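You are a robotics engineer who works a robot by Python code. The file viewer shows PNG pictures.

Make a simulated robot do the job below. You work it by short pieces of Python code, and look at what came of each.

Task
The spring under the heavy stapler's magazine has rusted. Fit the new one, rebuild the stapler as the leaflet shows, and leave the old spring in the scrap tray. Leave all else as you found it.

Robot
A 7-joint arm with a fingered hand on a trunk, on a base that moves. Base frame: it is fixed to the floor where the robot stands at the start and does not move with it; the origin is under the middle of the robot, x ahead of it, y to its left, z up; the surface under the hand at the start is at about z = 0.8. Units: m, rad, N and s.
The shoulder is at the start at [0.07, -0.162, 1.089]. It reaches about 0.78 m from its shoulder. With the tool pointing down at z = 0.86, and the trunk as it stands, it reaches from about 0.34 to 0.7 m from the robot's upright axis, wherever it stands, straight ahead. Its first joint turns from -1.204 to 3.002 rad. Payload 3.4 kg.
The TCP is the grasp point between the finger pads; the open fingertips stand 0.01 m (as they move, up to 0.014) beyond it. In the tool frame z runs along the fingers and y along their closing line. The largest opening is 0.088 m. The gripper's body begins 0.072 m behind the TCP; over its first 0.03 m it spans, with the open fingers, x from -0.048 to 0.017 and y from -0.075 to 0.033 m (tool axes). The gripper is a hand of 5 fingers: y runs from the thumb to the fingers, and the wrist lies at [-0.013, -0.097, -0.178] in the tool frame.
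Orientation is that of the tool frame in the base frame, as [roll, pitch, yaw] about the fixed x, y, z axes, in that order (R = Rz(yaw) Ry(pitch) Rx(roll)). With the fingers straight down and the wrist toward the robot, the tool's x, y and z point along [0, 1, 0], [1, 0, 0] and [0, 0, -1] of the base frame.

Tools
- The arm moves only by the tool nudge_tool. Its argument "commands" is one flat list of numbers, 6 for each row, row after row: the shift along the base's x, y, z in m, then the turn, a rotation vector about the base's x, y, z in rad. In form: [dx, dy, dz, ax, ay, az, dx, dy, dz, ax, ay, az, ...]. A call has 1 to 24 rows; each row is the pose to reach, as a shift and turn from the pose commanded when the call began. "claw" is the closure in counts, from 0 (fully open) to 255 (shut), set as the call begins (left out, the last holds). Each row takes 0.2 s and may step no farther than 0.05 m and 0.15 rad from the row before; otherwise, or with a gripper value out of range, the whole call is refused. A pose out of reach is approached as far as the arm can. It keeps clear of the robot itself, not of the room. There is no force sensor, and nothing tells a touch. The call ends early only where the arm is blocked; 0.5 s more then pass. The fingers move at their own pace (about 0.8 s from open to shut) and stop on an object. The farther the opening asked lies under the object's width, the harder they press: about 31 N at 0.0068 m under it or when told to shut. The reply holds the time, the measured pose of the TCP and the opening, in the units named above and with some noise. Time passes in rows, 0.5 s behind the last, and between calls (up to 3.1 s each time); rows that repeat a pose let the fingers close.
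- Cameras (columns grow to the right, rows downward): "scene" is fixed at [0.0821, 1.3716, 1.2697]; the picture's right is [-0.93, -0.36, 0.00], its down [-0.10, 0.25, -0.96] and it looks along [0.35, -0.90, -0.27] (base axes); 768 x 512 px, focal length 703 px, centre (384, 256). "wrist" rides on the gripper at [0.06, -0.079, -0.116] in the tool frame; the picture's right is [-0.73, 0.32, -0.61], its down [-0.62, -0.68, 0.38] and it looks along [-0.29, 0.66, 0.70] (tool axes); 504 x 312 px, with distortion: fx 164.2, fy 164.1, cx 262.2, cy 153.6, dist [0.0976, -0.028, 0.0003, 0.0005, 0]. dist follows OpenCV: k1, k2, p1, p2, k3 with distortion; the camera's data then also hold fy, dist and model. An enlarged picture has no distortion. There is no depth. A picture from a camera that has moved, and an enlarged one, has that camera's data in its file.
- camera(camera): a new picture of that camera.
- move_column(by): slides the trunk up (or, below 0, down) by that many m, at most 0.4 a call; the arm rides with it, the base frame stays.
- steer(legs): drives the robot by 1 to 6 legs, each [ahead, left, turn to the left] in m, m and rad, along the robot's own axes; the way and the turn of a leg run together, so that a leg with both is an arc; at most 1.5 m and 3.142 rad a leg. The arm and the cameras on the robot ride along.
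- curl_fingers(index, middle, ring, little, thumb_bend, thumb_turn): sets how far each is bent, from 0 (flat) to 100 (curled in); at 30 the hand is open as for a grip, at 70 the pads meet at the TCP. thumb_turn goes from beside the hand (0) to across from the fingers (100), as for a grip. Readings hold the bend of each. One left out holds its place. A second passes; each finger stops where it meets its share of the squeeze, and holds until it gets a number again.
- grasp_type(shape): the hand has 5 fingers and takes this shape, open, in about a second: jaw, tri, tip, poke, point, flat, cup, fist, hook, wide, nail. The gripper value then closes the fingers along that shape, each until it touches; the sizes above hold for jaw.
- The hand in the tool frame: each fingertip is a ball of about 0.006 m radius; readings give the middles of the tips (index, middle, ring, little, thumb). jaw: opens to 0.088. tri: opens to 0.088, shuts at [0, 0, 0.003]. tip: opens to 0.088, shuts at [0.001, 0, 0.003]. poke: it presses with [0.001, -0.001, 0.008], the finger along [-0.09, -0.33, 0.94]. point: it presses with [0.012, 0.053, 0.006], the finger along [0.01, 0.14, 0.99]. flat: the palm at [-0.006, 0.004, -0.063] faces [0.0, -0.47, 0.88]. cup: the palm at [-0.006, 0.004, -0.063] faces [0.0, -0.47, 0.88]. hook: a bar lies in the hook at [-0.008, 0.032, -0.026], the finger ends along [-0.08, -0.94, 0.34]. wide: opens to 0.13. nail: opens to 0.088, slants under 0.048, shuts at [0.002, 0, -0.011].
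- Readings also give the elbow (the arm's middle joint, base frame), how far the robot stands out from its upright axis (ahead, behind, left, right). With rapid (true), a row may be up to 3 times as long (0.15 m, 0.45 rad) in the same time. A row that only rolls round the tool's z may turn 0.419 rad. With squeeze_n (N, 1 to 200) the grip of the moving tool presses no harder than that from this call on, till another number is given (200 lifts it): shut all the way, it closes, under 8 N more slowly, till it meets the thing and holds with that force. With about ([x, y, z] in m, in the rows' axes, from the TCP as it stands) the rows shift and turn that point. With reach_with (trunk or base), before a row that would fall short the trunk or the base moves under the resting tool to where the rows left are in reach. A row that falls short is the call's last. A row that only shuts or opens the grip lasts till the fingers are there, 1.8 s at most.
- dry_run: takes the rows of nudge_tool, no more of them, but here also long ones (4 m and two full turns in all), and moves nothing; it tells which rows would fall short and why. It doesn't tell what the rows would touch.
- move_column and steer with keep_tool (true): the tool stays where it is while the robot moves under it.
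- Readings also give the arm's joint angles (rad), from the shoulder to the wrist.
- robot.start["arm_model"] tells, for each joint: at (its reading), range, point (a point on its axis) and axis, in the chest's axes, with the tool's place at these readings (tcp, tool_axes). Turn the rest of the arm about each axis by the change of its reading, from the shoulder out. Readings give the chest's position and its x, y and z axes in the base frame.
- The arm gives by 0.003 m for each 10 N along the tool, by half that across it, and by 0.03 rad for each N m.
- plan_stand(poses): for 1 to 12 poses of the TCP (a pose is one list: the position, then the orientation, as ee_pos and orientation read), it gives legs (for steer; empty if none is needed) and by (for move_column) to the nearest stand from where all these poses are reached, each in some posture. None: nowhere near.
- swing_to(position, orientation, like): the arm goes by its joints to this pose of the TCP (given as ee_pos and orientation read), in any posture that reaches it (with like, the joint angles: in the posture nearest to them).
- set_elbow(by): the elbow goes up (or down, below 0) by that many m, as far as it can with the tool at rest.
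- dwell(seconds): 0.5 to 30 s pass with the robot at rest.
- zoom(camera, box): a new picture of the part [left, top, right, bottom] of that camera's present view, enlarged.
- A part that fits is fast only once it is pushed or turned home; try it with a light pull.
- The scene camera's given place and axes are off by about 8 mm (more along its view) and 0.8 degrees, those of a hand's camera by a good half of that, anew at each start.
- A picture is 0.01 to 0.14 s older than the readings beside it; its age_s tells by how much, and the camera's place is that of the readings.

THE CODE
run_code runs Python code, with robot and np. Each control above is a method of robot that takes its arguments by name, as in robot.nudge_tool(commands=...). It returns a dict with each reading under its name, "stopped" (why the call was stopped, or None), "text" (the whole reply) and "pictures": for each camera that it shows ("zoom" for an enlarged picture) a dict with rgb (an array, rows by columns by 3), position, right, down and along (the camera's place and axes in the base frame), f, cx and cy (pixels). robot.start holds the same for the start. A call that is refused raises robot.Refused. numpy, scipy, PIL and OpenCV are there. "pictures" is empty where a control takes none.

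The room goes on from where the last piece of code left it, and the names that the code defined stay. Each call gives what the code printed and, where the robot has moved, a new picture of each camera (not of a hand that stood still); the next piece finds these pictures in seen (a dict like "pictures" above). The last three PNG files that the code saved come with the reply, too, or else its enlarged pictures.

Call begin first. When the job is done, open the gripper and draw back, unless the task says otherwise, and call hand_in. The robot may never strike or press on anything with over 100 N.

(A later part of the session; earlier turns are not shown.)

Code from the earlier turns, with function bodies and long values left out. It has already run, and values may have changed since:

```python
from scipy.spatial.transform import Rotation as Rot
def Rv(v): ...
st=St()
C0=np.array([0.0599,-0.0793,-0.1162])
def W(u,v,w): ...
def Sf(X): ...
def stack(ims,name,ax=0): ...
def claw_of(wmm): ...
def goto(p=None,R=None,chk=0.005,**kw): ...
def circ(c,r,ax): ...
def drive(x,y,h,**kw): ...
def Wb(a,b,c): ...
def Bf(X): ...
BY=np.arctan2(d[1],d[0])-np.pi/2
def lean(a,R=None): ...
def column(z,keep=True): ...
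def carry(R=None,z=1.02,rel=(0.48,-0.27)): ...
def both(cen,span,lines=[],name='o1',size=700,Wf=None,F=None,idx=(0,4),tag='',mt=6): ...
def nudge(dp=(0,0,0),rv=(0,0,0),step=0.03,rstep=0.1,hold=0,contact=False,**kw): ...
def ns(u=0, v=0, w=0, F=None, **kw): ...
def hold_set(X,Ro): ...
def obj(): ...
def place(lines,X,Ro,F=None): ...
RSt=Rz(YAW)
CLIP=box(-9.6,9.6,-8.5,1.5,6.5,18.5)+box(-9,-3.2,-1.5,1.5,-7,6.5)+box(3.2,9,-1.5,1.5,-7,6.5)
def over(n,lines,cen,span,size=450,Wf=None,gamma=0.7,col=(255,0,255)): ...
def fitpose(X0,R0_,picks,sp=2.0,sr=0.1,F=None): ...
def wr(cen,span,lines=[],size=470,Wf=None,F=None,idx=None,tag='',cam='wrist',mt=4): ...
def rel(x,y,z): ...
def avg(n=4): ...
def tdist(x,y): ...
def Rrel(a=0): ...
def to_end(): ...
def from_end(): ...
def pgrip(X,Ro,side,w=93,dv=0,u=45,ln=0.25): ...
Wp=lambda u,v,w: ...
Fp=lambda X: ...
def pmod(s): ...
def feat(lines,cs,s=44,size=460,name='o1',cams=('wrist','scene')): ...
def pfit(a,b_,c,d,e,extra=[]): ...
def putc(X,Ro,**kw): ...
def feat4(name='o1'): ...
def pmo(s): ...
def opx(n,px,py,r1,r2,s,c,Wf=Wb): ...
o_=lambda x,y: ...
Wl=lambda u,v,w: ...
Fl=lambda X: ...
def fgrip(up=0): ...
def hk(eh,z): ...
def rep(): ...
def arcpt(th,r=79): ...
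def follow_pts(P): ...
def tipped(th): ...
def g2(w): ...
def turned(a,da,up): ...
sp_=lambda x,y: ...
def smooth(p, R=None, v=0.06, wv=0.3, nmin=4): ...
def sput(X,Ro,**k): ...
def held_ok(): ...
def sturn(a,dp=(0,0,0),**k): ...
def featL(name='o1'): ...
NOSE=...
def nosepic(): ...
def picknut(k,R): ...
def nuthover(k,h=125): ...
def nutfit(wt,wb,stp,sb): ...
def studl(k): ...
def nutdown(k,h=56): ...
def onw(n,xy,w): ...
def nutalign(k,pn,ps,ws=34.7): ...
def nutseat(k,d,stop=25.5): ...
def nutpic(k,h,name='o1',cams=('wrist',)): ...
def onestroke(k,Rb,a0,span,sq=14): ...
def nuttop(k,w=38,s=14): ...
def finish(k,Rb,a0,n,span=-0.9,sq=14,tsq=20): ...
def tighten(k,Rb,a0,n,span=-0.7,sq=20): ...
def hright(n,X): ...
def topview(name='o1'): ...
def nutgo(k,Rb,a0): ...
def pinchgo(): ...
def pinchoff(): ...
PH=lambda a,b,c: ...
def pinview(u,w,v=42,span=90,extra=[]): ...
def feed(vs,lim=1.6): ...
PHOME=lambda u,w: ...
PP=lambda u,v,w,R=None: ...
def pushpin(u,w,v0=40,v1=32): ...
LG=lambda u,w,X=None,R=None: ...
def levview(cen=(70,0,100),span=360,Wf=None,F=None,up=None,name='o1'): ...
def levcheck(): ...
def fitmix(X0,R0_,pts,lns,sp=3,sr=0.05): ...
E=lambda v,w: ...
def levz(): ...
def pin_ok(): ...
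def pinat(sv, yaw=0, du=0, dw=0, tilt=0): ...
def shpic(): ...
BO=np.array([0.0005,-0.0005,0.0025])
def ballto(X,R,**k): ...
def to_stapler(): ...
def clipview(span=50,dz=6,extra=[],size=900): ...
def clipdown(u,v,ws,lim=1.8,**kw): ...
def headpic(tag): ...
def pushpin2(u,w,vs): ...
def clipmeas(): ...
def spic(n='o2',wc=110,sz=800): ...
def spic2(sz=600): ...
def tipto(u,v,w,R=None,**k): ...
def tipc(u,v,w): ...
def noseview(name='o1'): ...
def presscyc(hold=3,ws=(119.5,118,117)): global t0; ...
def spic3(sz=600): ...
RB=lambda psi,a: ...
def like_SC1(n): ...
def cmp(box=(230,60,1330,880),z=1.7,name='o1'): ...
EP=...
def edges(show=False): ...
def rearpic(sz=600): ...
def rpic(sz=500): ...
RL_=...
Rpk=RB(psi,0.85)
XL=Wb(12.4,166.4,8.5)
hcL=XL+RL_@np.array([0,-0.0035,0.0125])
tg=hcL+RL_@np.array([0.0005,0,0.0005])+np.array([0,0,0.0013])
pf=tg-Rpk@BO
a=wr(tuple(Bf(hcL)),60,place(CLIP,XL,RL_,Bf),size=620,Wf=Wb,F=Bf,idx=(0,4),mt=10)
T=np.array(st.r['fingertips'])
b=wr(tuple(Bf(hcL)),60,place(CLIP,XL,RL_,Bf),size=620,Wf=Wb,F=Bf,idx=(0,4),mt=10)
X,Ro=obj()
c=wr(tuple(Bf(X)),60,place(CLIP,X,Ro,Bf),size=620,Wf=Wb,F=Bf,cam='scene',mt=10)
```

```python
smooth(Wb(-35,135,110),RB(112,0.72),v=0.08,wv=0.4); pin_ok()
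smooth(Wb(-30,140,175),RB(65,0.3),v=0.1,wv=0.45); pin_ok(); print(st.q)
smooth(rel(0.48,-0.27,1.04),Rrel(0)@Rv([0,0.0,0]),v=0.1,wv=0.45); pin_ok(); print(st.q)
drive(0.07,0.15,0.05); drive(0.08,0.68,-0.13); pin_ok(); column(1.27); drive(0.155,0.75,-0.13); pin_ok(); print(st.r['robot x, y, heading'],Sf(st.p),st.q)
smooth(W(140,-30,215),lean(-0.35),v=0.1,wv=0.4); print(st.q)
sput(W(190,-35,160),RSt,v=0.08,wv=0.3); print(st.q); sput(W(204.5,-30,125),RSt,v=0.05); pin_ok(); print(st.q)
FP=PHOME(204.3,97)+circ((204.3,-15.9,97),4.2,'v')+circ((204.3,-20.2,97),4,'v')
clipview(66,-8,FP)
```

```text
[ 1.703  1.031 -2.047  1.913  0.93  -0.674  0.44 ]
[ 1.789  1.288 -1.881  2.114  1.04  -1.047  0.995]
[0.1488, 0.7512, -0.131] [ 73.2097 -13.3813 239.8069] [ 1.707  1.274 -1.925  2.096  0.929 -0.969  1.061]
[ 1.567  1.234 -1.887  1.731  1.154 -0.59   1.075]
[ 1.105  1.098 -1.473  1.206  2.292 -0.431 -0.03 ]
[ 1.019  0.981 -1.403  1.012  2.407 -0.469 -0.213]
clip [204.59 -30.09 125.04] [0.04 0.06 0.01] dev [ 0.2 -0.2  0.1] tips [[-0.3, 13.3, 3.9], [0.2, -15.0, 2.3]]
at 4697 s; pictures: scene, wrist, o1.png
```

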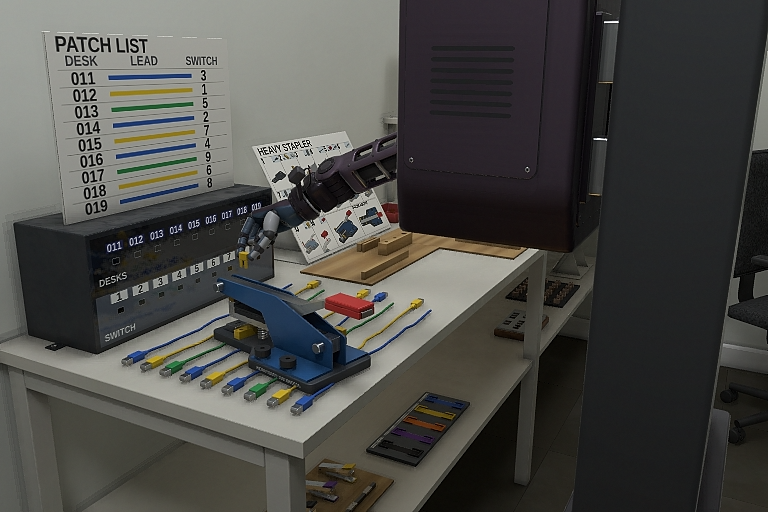

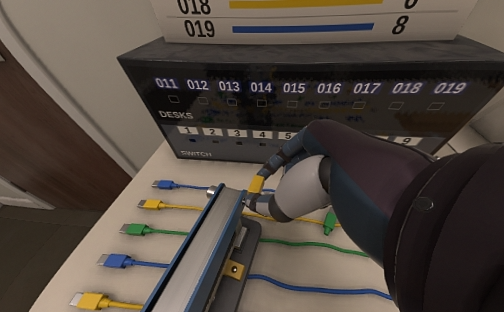

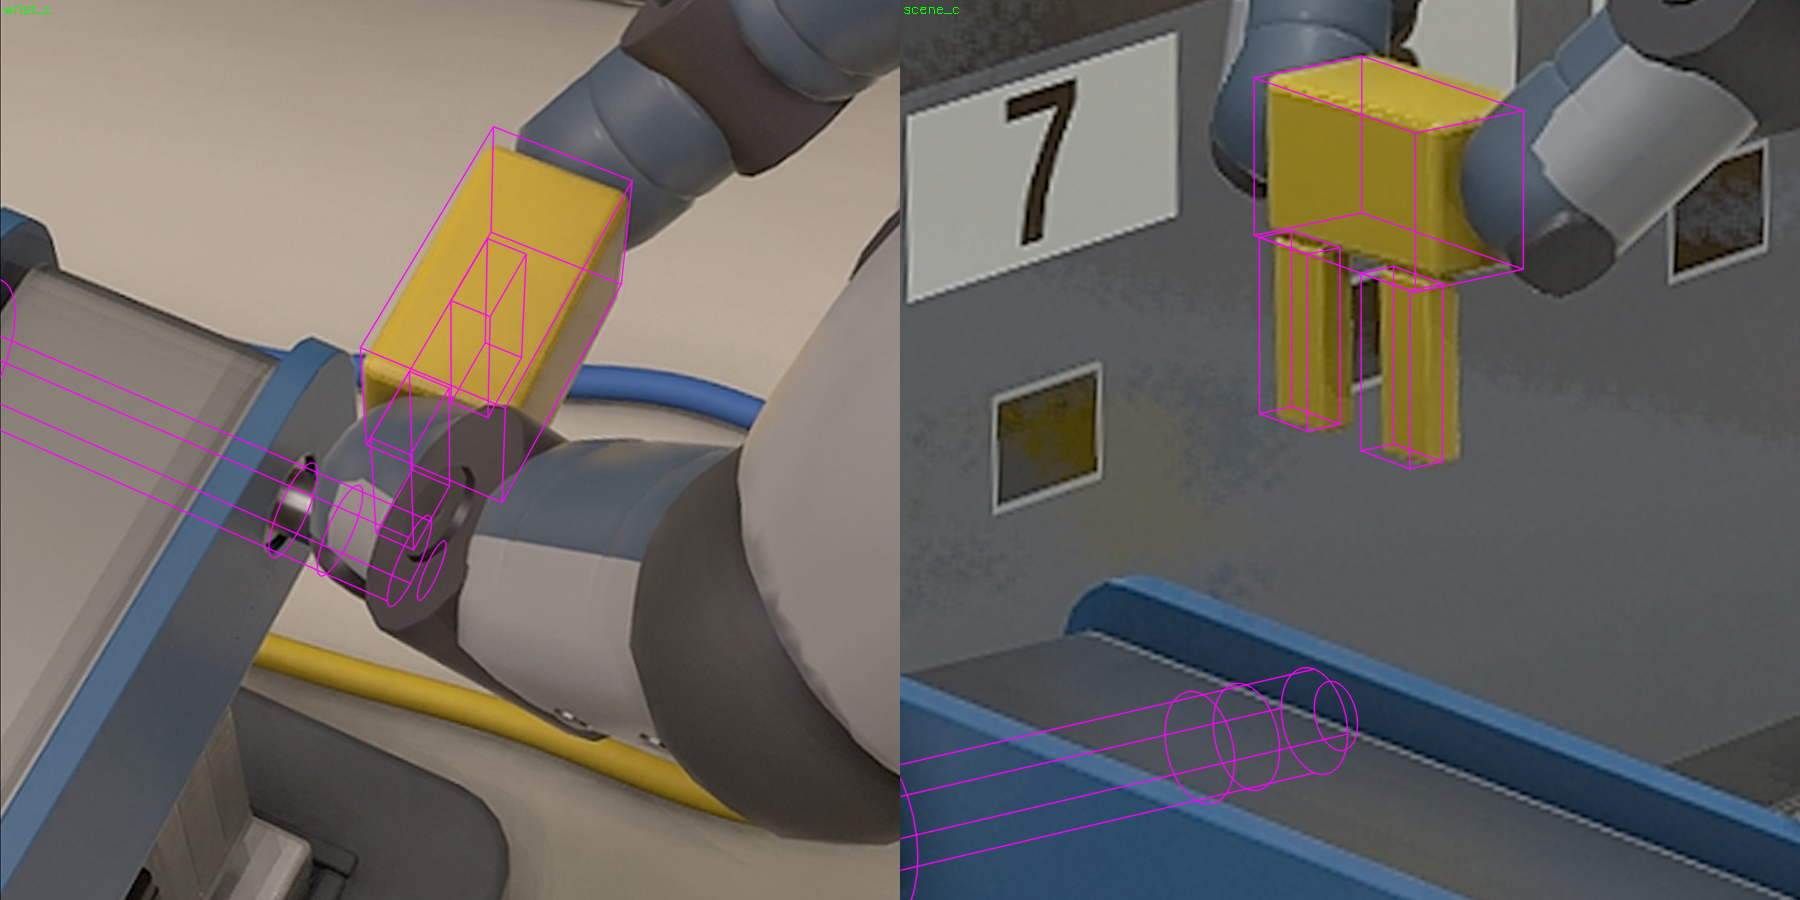

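```python
X,Ro=obj()
X,Ro=fitpose(X,Ro,[((9.6,1.5,18.5),'wrist_c',(491,141)),((9.6,-8.5,18.5),'wrist_c',(630,193)),((-9.6,1.5,18.5),'wrist_c',(360,361)),((9.6,1.5,18.5),'scene_c',(368,78)),((-9.6,1.5,18.5),'scene_c',(536,131)),((9,1.5,-7),'scene_c',(377,418)),((-9,-1.5,-7),'scene_c',(561,460)),((-9,1.5,-7),'scene_c',(529,467))],sp=2,sr=0.04)
hold_set(X,Ro)
sput(W(204.3,-23,116),RSt,v=0.02); putc(W(204.3,-19.0,111),RSt,step=0.001,hold=2); pin_ok()
clipview(50,0,FP)
```

```text
shift [-1.47 -0.5   0.21] rot deg [0.18 0.82 0.86] res mm [-0.03  0.01  0.05  0.08  0.05  0.15  0.01  0.08 -0.22 -0.08 -0.08 -0.14  0.04 -0.    0.04  0.01]
clip [204.3 -19.  111. ] [ 0.  0. -0.] dev [ 0.1  0.1 -0.5] tips [[-0.3, 13.3, 3.9], [0.2, -15.0, 2.3]]
at 4701 s; pictures: scene, wrist, o1.png
```

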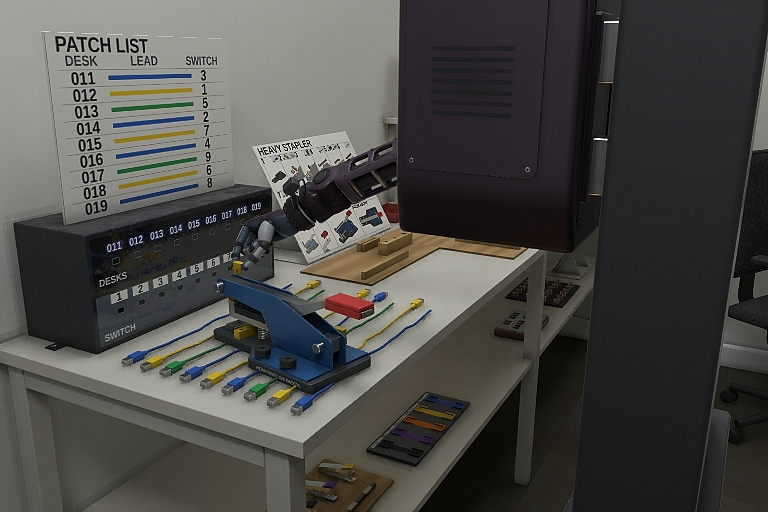

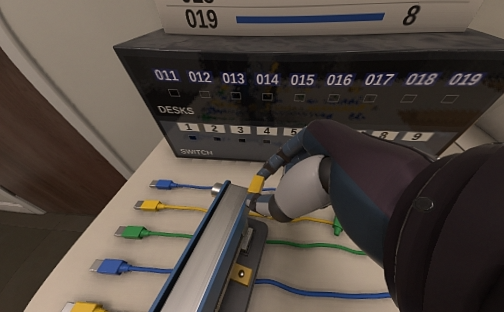

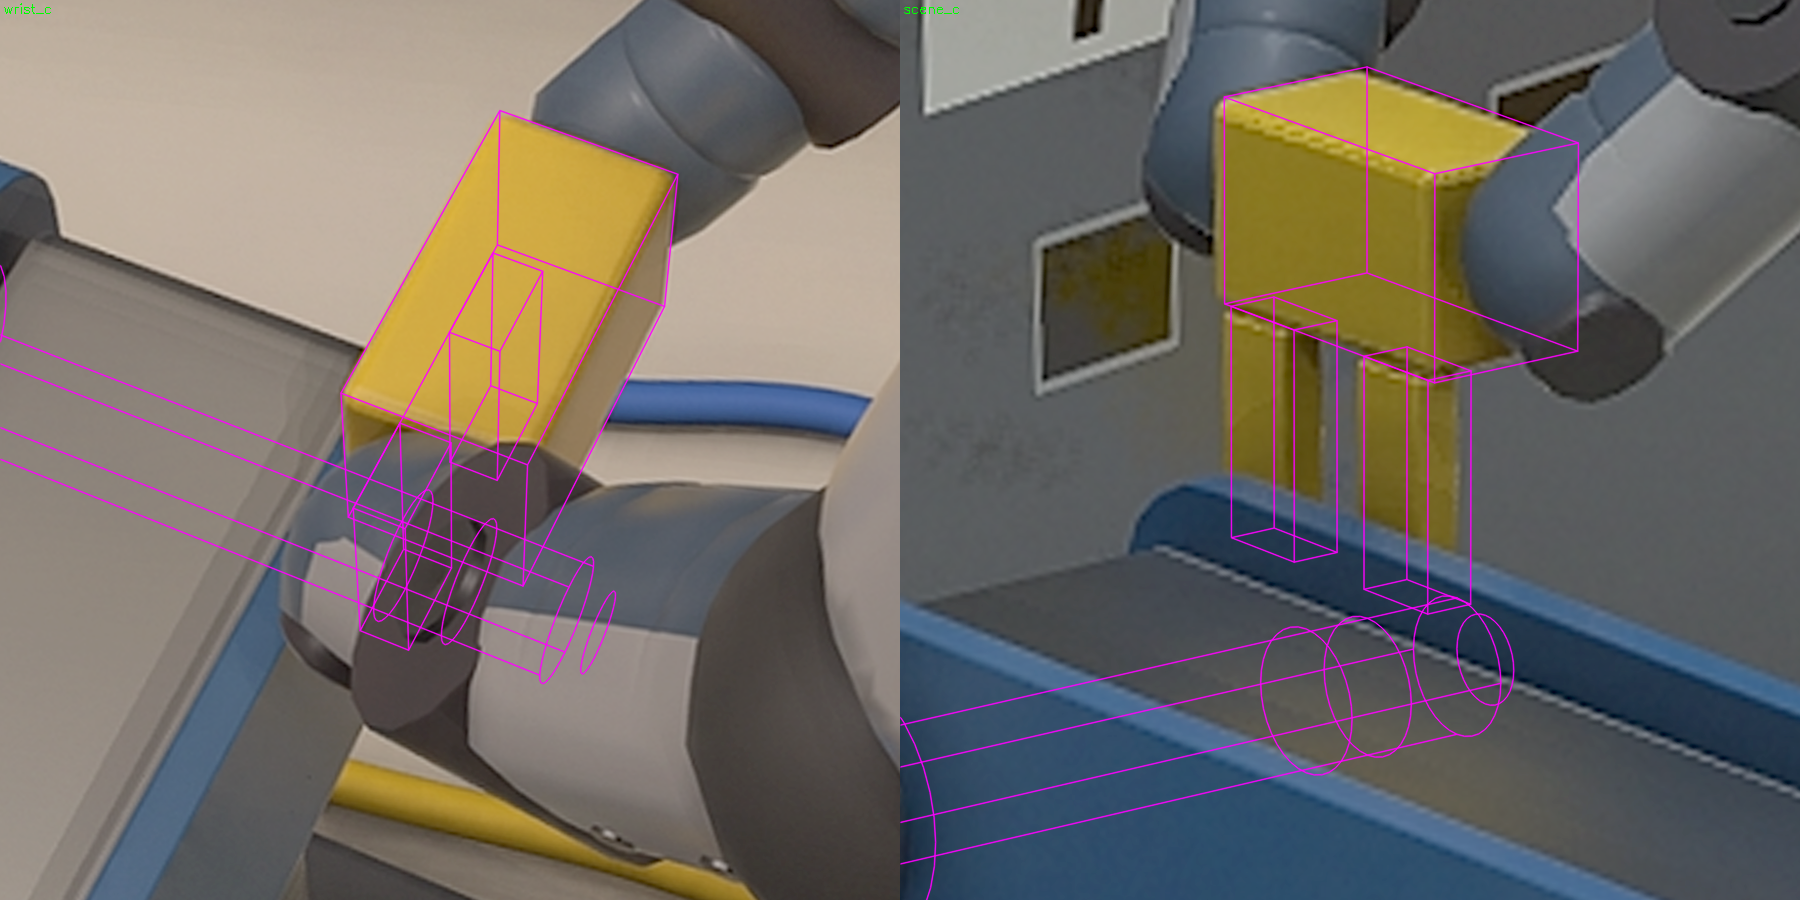

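```python
ims=[]
for w in [108,106,104,102,100,98.5]:
    clipdown(204.0,-18.9,[w],lim=3,squeeze_n=7); ims.append(spic(None,111,520))
    t=np.array(st.r['fingertips'])*1000
    if (st.dev@RSt)[2]>0.002 or t[0,1]-t[4,1]<17: break
while len(ims)<6: ims.append(ims[-1]*0)
stack([np.concatenate(ims[:3],1),np.concatenate(ims[3:],1)],'o1',0)
```

```text
108 [-0.  -0.6  0.9] [[-0.3, 13.3, 3.9], [0.2, -15.0, 2.3]]
106 [-0.3  0.7  0.4] [[-0.1, 11.8, 2.9], [0.4, -13.3, 1.4]]
104 [0.2 0.4 0.4] [[-0.1, 11.8, 2.9], [-0.4, -11.8, 1.6]]
102 [ 0.6 -0.5  1.6] [[1.3, 11.1, 2.3], [1.0, -12.6, 2.5]]
100 [-0.1  0.5  2.9] [[1.3, 11.1, 2.3], [1.0, -12.6, 2.5]]
at 4706 s; pictures: scene, wrist, o1.png
```

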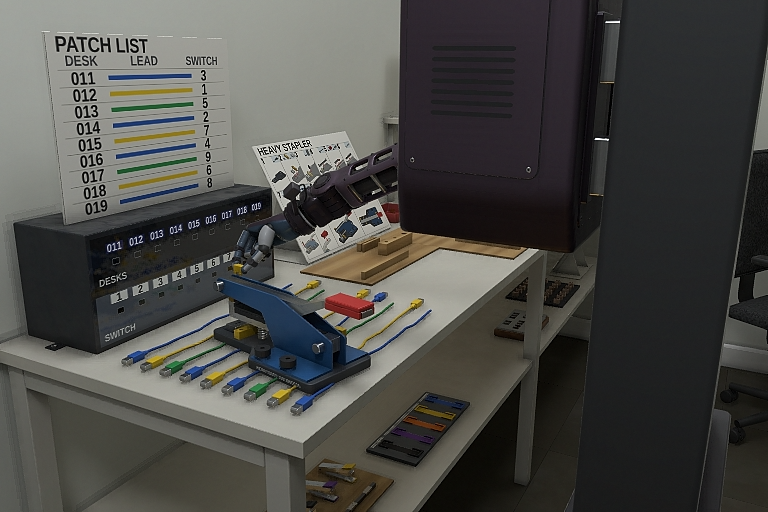

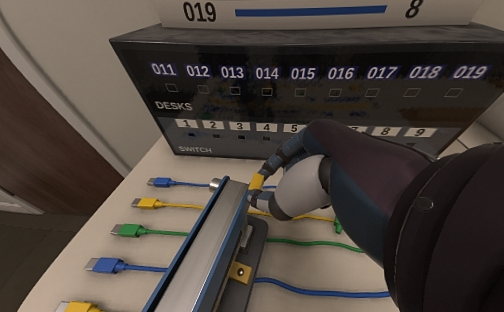

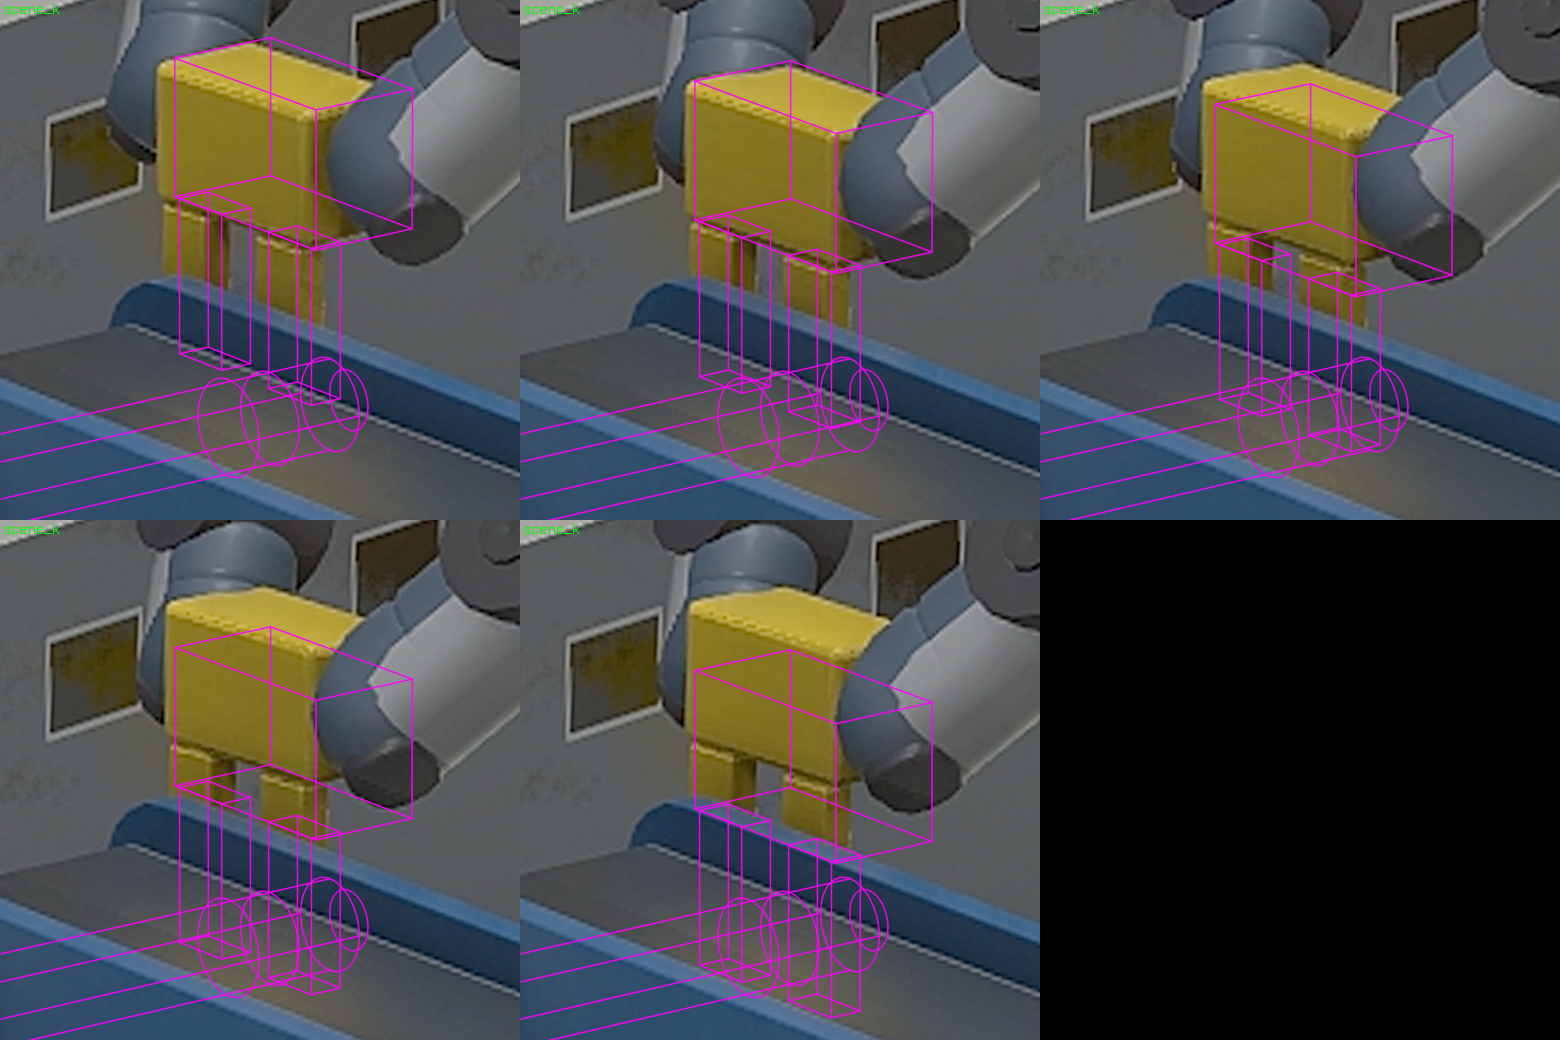

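```python
putc(W(204.0,-18.9,102.5),RSt,step=0.001,hold=1); putc(W(204.0,-18.9,105.5),RSt,step=0.001,hold=2); pin_ok()
print(st.dev@RSt*1000)
hold_set(W(204.5,-18.5,108.5),RSt)
print([np.round(l,1).tolist() for l in NOSE])
clipview(56,0,FP+NOSE)
```

```text
[ 0.3422  0.4313 -1.1958]
[[[208.6, 15.5, 97.0], [208.5, 15.5, 97.8], [208.3, 15.5, 98.6], [208.0, 15.5, 99.3], [207.5, 15.5, 100.0], [207.0, 15.5, 100.5], [206.3, 15.5, 101.0], [205.6, 15.5, 101.3], [204.8, 15.5, 101.5], [204.0, 15.5, 101.6], [203.2, 15.5, 101.5], [202.4, 15.5, 101.3], [201.7, 15.5, 101.0], [201.0, 15.5, 100.5], [200.5, 15.5, 100.0], [200.0, 15.5, 99.3], [199.7, 15.5, 98.6], [199.5, 15.5, 97.8], [199.4, 15.5, 97.0], [199.5, 15.5, 96.2], [199.7, 15.5, 95.4], [200.0, 15.5, 94.7], [200.5, 15.5, 94.0], [201.0, 15.5, 93.5], [201.7, 15.5, 93.0], [202.4, 15.5, 92.7], [203.2, 15.5, 92.5], [204.0, 15.5, 92.4], [204.8, 15.5, 92.5], [205.6, 15.5, 92.7], [206.3, 15.5, 93.0], [207.0, 15.5, 93.5], [207.5, 15.5, 94.0], [208.0, 15.5, 94.7], [208.3, 15.5, 95.4], [208.5, 15.5, 96.2], [208.6, 15.5, 97.0]], [[208.6, -12.5, 97.0], [208.5, -12.5, 97.8], [208.3, -12.5, 98.6], [208.0, -12.5, 99.3], [207.5, -12.5, 100.0], [207.0, -12.5, 100.5], [206.3, -12.5, 101.0], [205.6, -12.5, 101.3], [204.8, -12.5, 101.5], [204.0, -12.5, 101.6], [203.2, -12.5, 101.5], [202.4, -12.5, 101.3], [201.7, -12.5, 101.0], [201.0, -12.5, 100.5], [200.5, -12.5, 100.0], [200.0, -12.5, 99.3], [199.7, -12.5, 98.6], [199.5, -12.5, 97.8], [199.4, -12.5, 97.0], [199.5, -12.5, 96.2], [199.7, -12.5, 95.4], [200.0, -12.5, 94.7], [200.5, -12.5, 94.0], [201.0, -12.5, 93.5], [201.7, -12.5, 93.0], [202.4, -12.5, 92.7], [203.2, -12.5, 92.5], [204.0, -12.5, 92.4], [204.8, -12.5, 92.5], [205.6, -12.5, 92.7], [206.3, -12.5, 93.0], [207.0, -12.5, 93.5], [207.5, -12.5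, 94.0], [208.0, -12.5, 94.7], [208.3, -12.5, 95.4], [208.5, -12.5, 96.2], [208.6, -12.5, 97.0]], [[216.0, 15.5, 105.0], [216.0, 15.5, 88.0]], [[216.0, -12.5, 105.0], [216.0, -12.5, 88.0]]]
clip [204.5 -18.5 108.5] [-0. -0. -0.] dev [ 0.3  0.4 -1.2] tips [[-0.3, 10.2, 3.0], [0.0, -11.9, 2.1]]
at 4708 s; pictures: scene, wrist, o1.png
```

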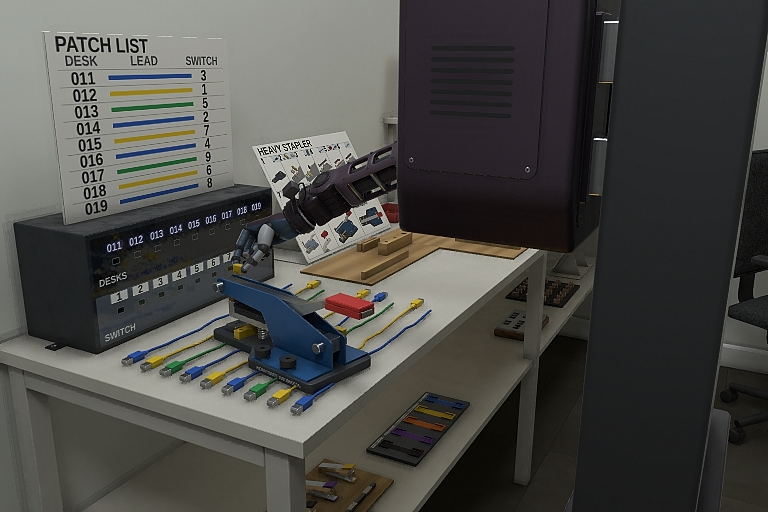

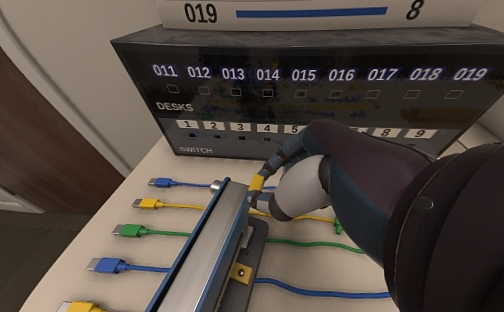

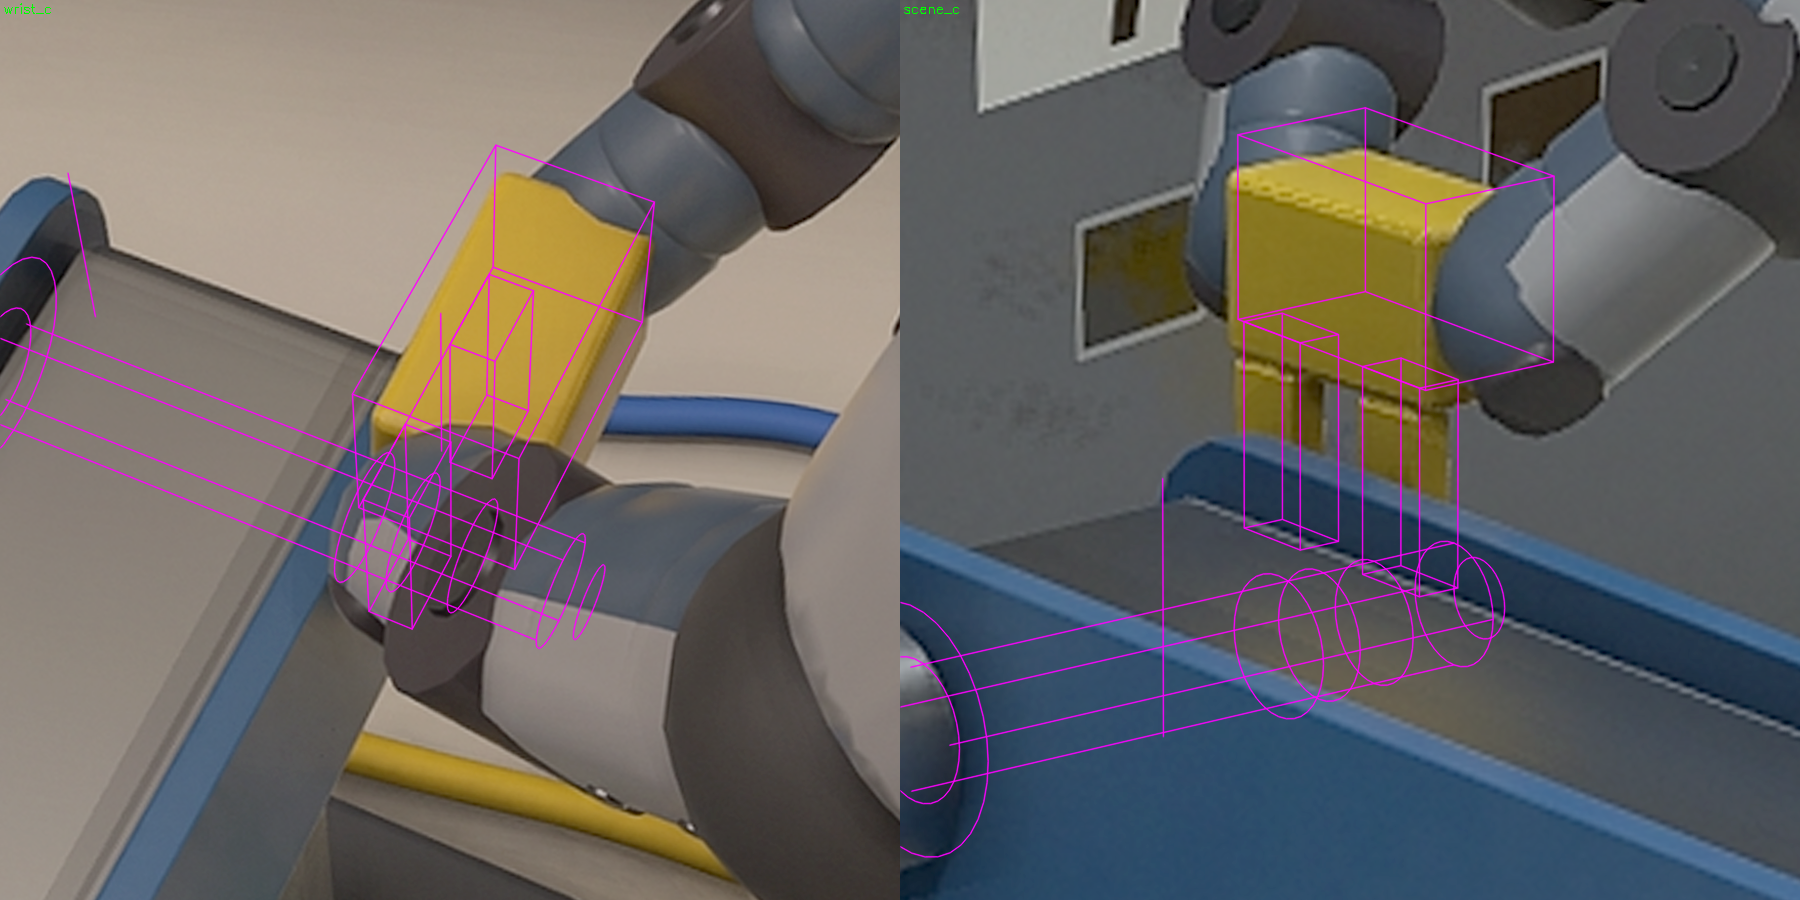

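```python
import inspect
print(np.array(CLIP).shape)
print(np.round(np.array(CLIP),1).tolist())
clipview(56,0,FP+NOSE)
```

```text
(36, 2, 3)
[[[-9.6, -8.5, 6.5], [-9.6, -8.5, 18.5]], [[-9.6, -8.5, 6.5], [-9.6, 1.5, 6.5]], [[-9.6, -8.5, 6.5], [9.6, -8.5, 6.5]], [[-9.6, -8.5, 18.5], [-9.6, 1.5, 18.5]], [[-9.6, -8.5, 18.5], [9.6, -8.5, 18.5]], [[-9.6, 1.5, 6.5], [-9.6, 1.5, 18.5]], [[-9.6, 1.5, 6.5], [9.6, 1.5, 6.5]], [[-9.6, 1.5, 18.5], [9.6, 1.5, 18.5]], [[9.6, -8.5, 6.5], [9.6, -8.5, 18.5]], [[9.6, -8.5, 6.5], [9.6, 1.5, 6.5]], [[9.6, -8.5, 18.5], [9.6, 1.5, 18.5]], [[9.6, 1.5, 6.5], [9.6, 1.5, 18.5]], [[-9.0, -1.5, -7.0], [-9.0, -1.5, 6.5]], [[-9.0, -1.5, -7.0], [-9.0, 1.5, -7.0]], [[-9.0, -1.5, -7.0], [-3.2, -1.5, -7.0]], [[-9.0, -1.5, 6.5], [-9.0, 1.5, 6.5]], [[-9.0, -1.5, 6.5], [-3.2, -1.5, 6.5]], [[-9.0, 1.5, -7.0], [-9.0, 1.5, 6.5]], [[-9.0, 1.5, -7.0], [-3.2, 1.5, -7.0]], [[-9.0, 1.5, 6.5], [-3.2, 1.5, 6.5]], [[-3.2, -1.5, -7.0], [-3.2, -1.5, 6.5]], [[-3.2, -1.5, -7.0], [-3.2, 1.5, -7.0]], [[-3.2, -1.5, 6.5], [-3.2, 1.5, 6.5]], [[-3.2, 1.5, -7.0], [-3.2, 1.5, 6.5]], [[3.2, -1.5, -7.0], [3.2, -1.5, 6.5]], [[3.2, -1.5, -7.0], [3.2, 1.5, -7.0]], [[3.2, -1.5, -7.0], [9.0, -1.5, -7.0]], [[3.2, -1.5, 6.5], [3.2, 1.5, 6.5]], [[3.2, -1.5, 6.5], [9.0, -1.5, 6.5]], [[3.2, 1.5, -7.0], [3.2, 1.5, 6.5]], [[3.2, 1.5, -7.0], [9.0, 1.5, -7.0]], [[3.2, 1.5, 6.5], [9.0, 1.5, 6.5]], [[9.0, -1.5, -7.0], [9.0, -1.5, 6.5]], [[9.0, -1.5, -7.0], [9.0, 1.5, -7.0]], [[9.0, -1.5, 6.5], [9.0, 1.5, 6.5]], [[9.0, 1.5, -7.0], [9.0, 1.5, 6.5]]]
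clip [204.5 -18.5 108.5] [-0. -0. -0.] dev [ 0.3  0.4 -1.2] tips [[-0.3, 10.2, 3.0], [0.0, -11.9, 2.1]]
at 4708 s; pictures: o1.png
```

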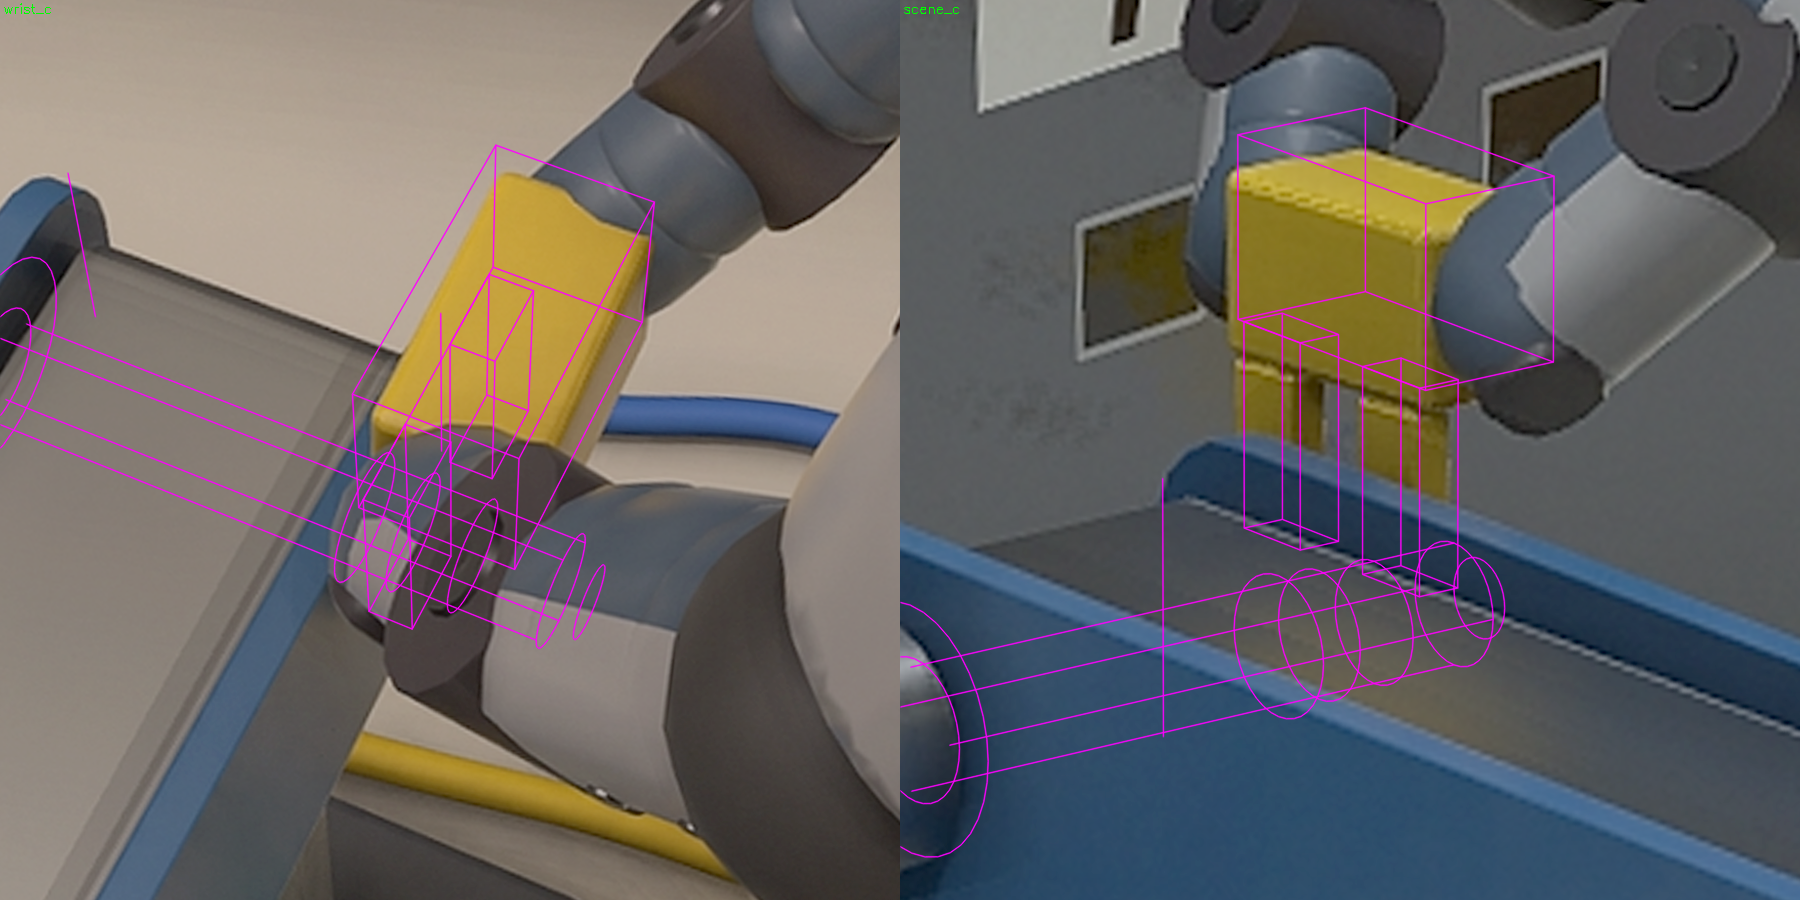

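```python
X,Ro=obj()
pk=[((9.6,1.5,18.5),'wrist_c',(503,169)),((9.6,-8.5,18.5),'wrist_c',(654,235)),((-9.6,1.5,18.5),'wrist_c',(367,415)),
    ((9.6,1.5,18.5),'scene_c',(328,175)),((-9.6,1.5,18.5),'scene_c',(520,239)),((9.6,-8.5,18.5),'scene_c',(461,146)),
    ((9,1.5,6.5),'scene_c',(335,355)),((-3.2,1.5,6.5),'scene_c',(456,399))]
X2,R2=fitpose(X,Ro,pk,sp=3,sr=0.06)
print(Sf(X2))
ims=[over(n,place(CLIP,X2,R2)+FP,(204.5,-18.5,108.5),56,900,W) for n in ('wrist_c','scene_c')]
stack(ims,'o1',1)
print(st.dev@RSt*1000, np.degrees(Rot.from_matrix(RSt.T@R2).as_rotvec()))
```

```text
shift [ 0.43  0.41 -2.55] rot deg [1.95 0.37 0.21] res mm [-0.1  -0.14  0.2  -0.53 -0.29 -0.15  0.41 -0.22  0.2  -0.01  0.04  0.22  0.08  0.27 -0.04  0.26]
[204.9314 -18.0945 105.9482]
[ 0.3422  0.4313 -1.1958] [1.951  0.3705 0.2081]
at 4708 s; pictures: o1.png
```

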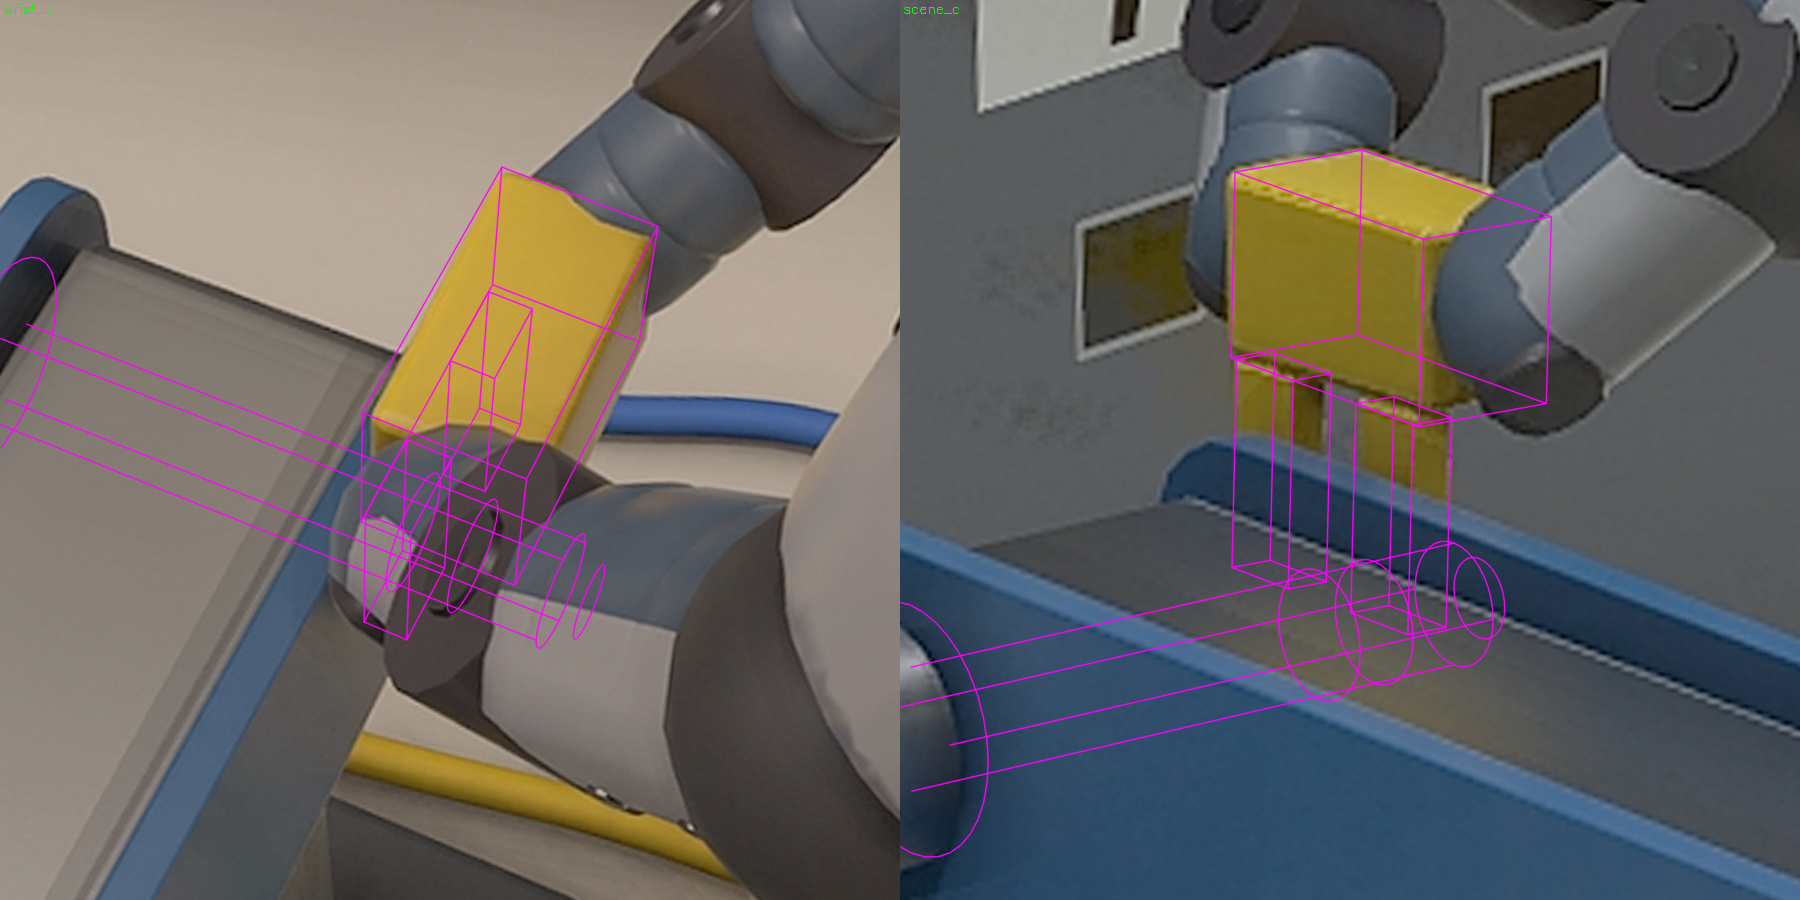

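```python
hold_set(X2,R2)
ns(0,0,4,step=0.001,hold=1,contact=True)
clipview(56,0,FP+NOSE)
stack([headpic(0)],'o2',1)
```

```text
clip [204.93 -18.09 109.95] [1.95 0.37 0.21] dev [-0.   0.5 -0. ] tips [[-0.3, 10.2, 3.0], [0.0, -11.9, 2.1]]
at 4709 s; pictures: scene, wrist, o1.png, o2.png
```

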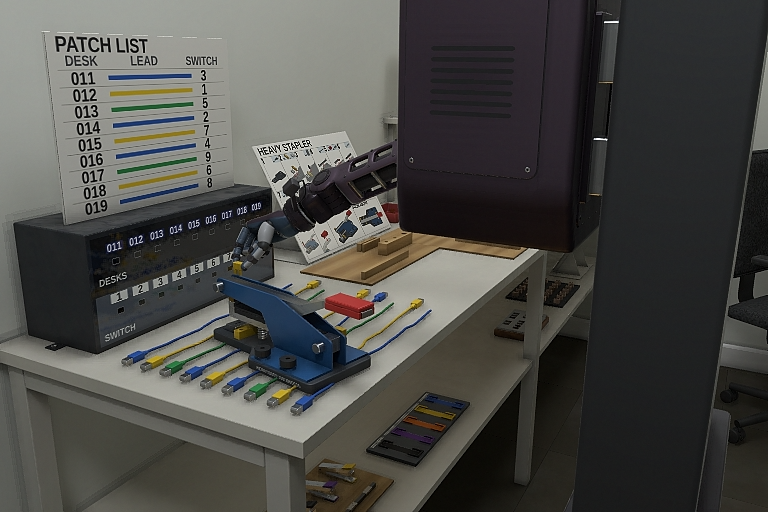

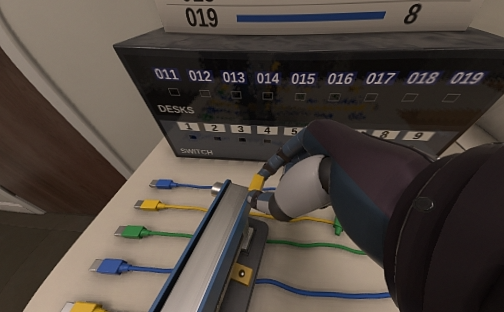

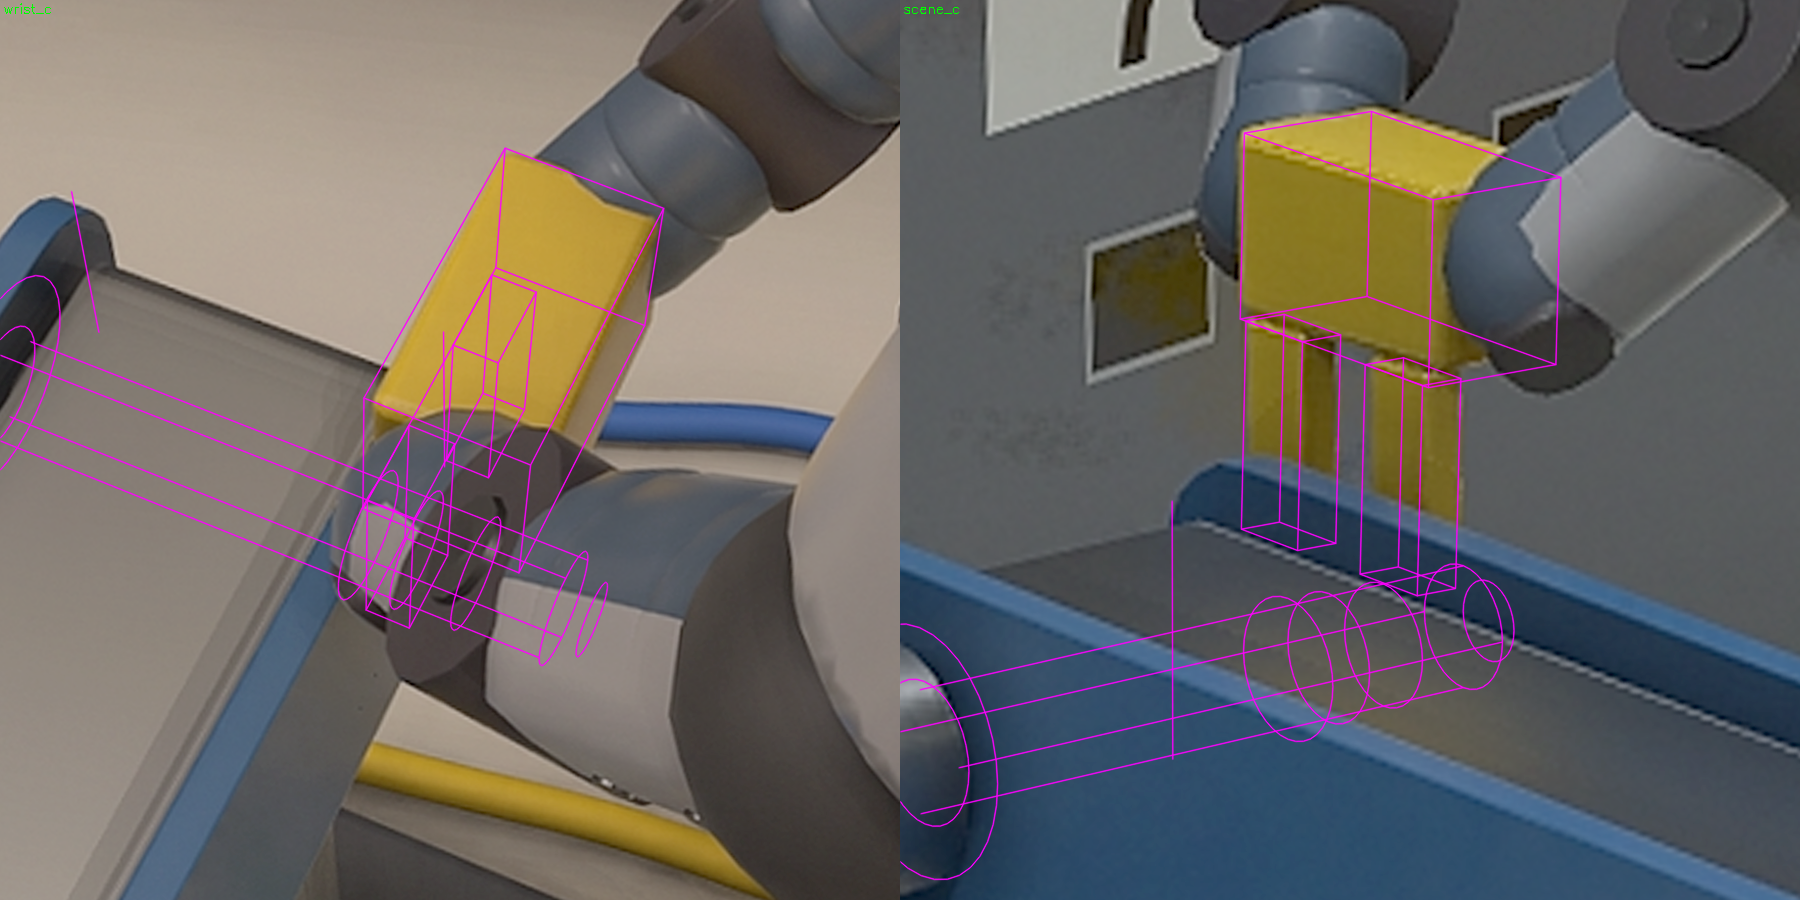

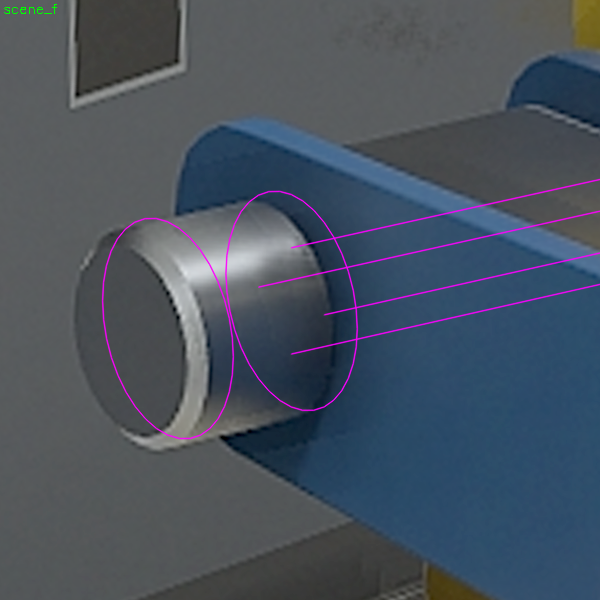

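```python
edges(); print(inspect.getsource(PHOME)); print(EP); print(np.round(np.array(FP)[:,0],1).tolist()[:12]); print([ (round(float(np.mean(np.array(l)[:,1])),1),len(l)) for l in FP])
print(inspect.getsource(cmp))
```

```text
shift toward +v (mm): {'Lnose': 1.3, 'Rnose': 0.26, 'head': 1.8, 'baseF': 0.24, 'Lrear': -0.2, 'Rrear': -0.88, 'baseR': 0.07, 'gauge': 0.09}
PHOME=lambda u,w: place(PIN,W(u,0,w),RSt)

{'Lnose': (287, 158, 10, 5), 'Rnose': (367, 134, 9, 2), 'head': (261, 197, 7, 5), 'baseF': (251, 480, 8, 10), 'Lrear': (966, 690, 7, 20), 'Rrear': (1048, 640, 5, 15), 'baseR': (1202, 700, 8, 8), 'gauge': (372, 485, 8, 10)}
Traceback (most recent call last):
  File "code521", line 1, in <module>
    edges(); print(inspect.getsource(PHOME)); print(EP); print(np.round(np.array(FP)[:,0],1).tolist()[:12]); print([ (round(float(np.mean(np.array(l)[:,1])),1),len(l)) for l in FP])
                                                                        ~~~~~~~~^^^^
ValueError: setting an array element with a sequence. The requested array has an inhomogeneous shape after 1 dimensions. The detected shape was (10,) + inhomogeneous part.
at 4709 s; pictures: 10005_zoom.png, 10006_zoom.png, 10007_zoom.png
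```

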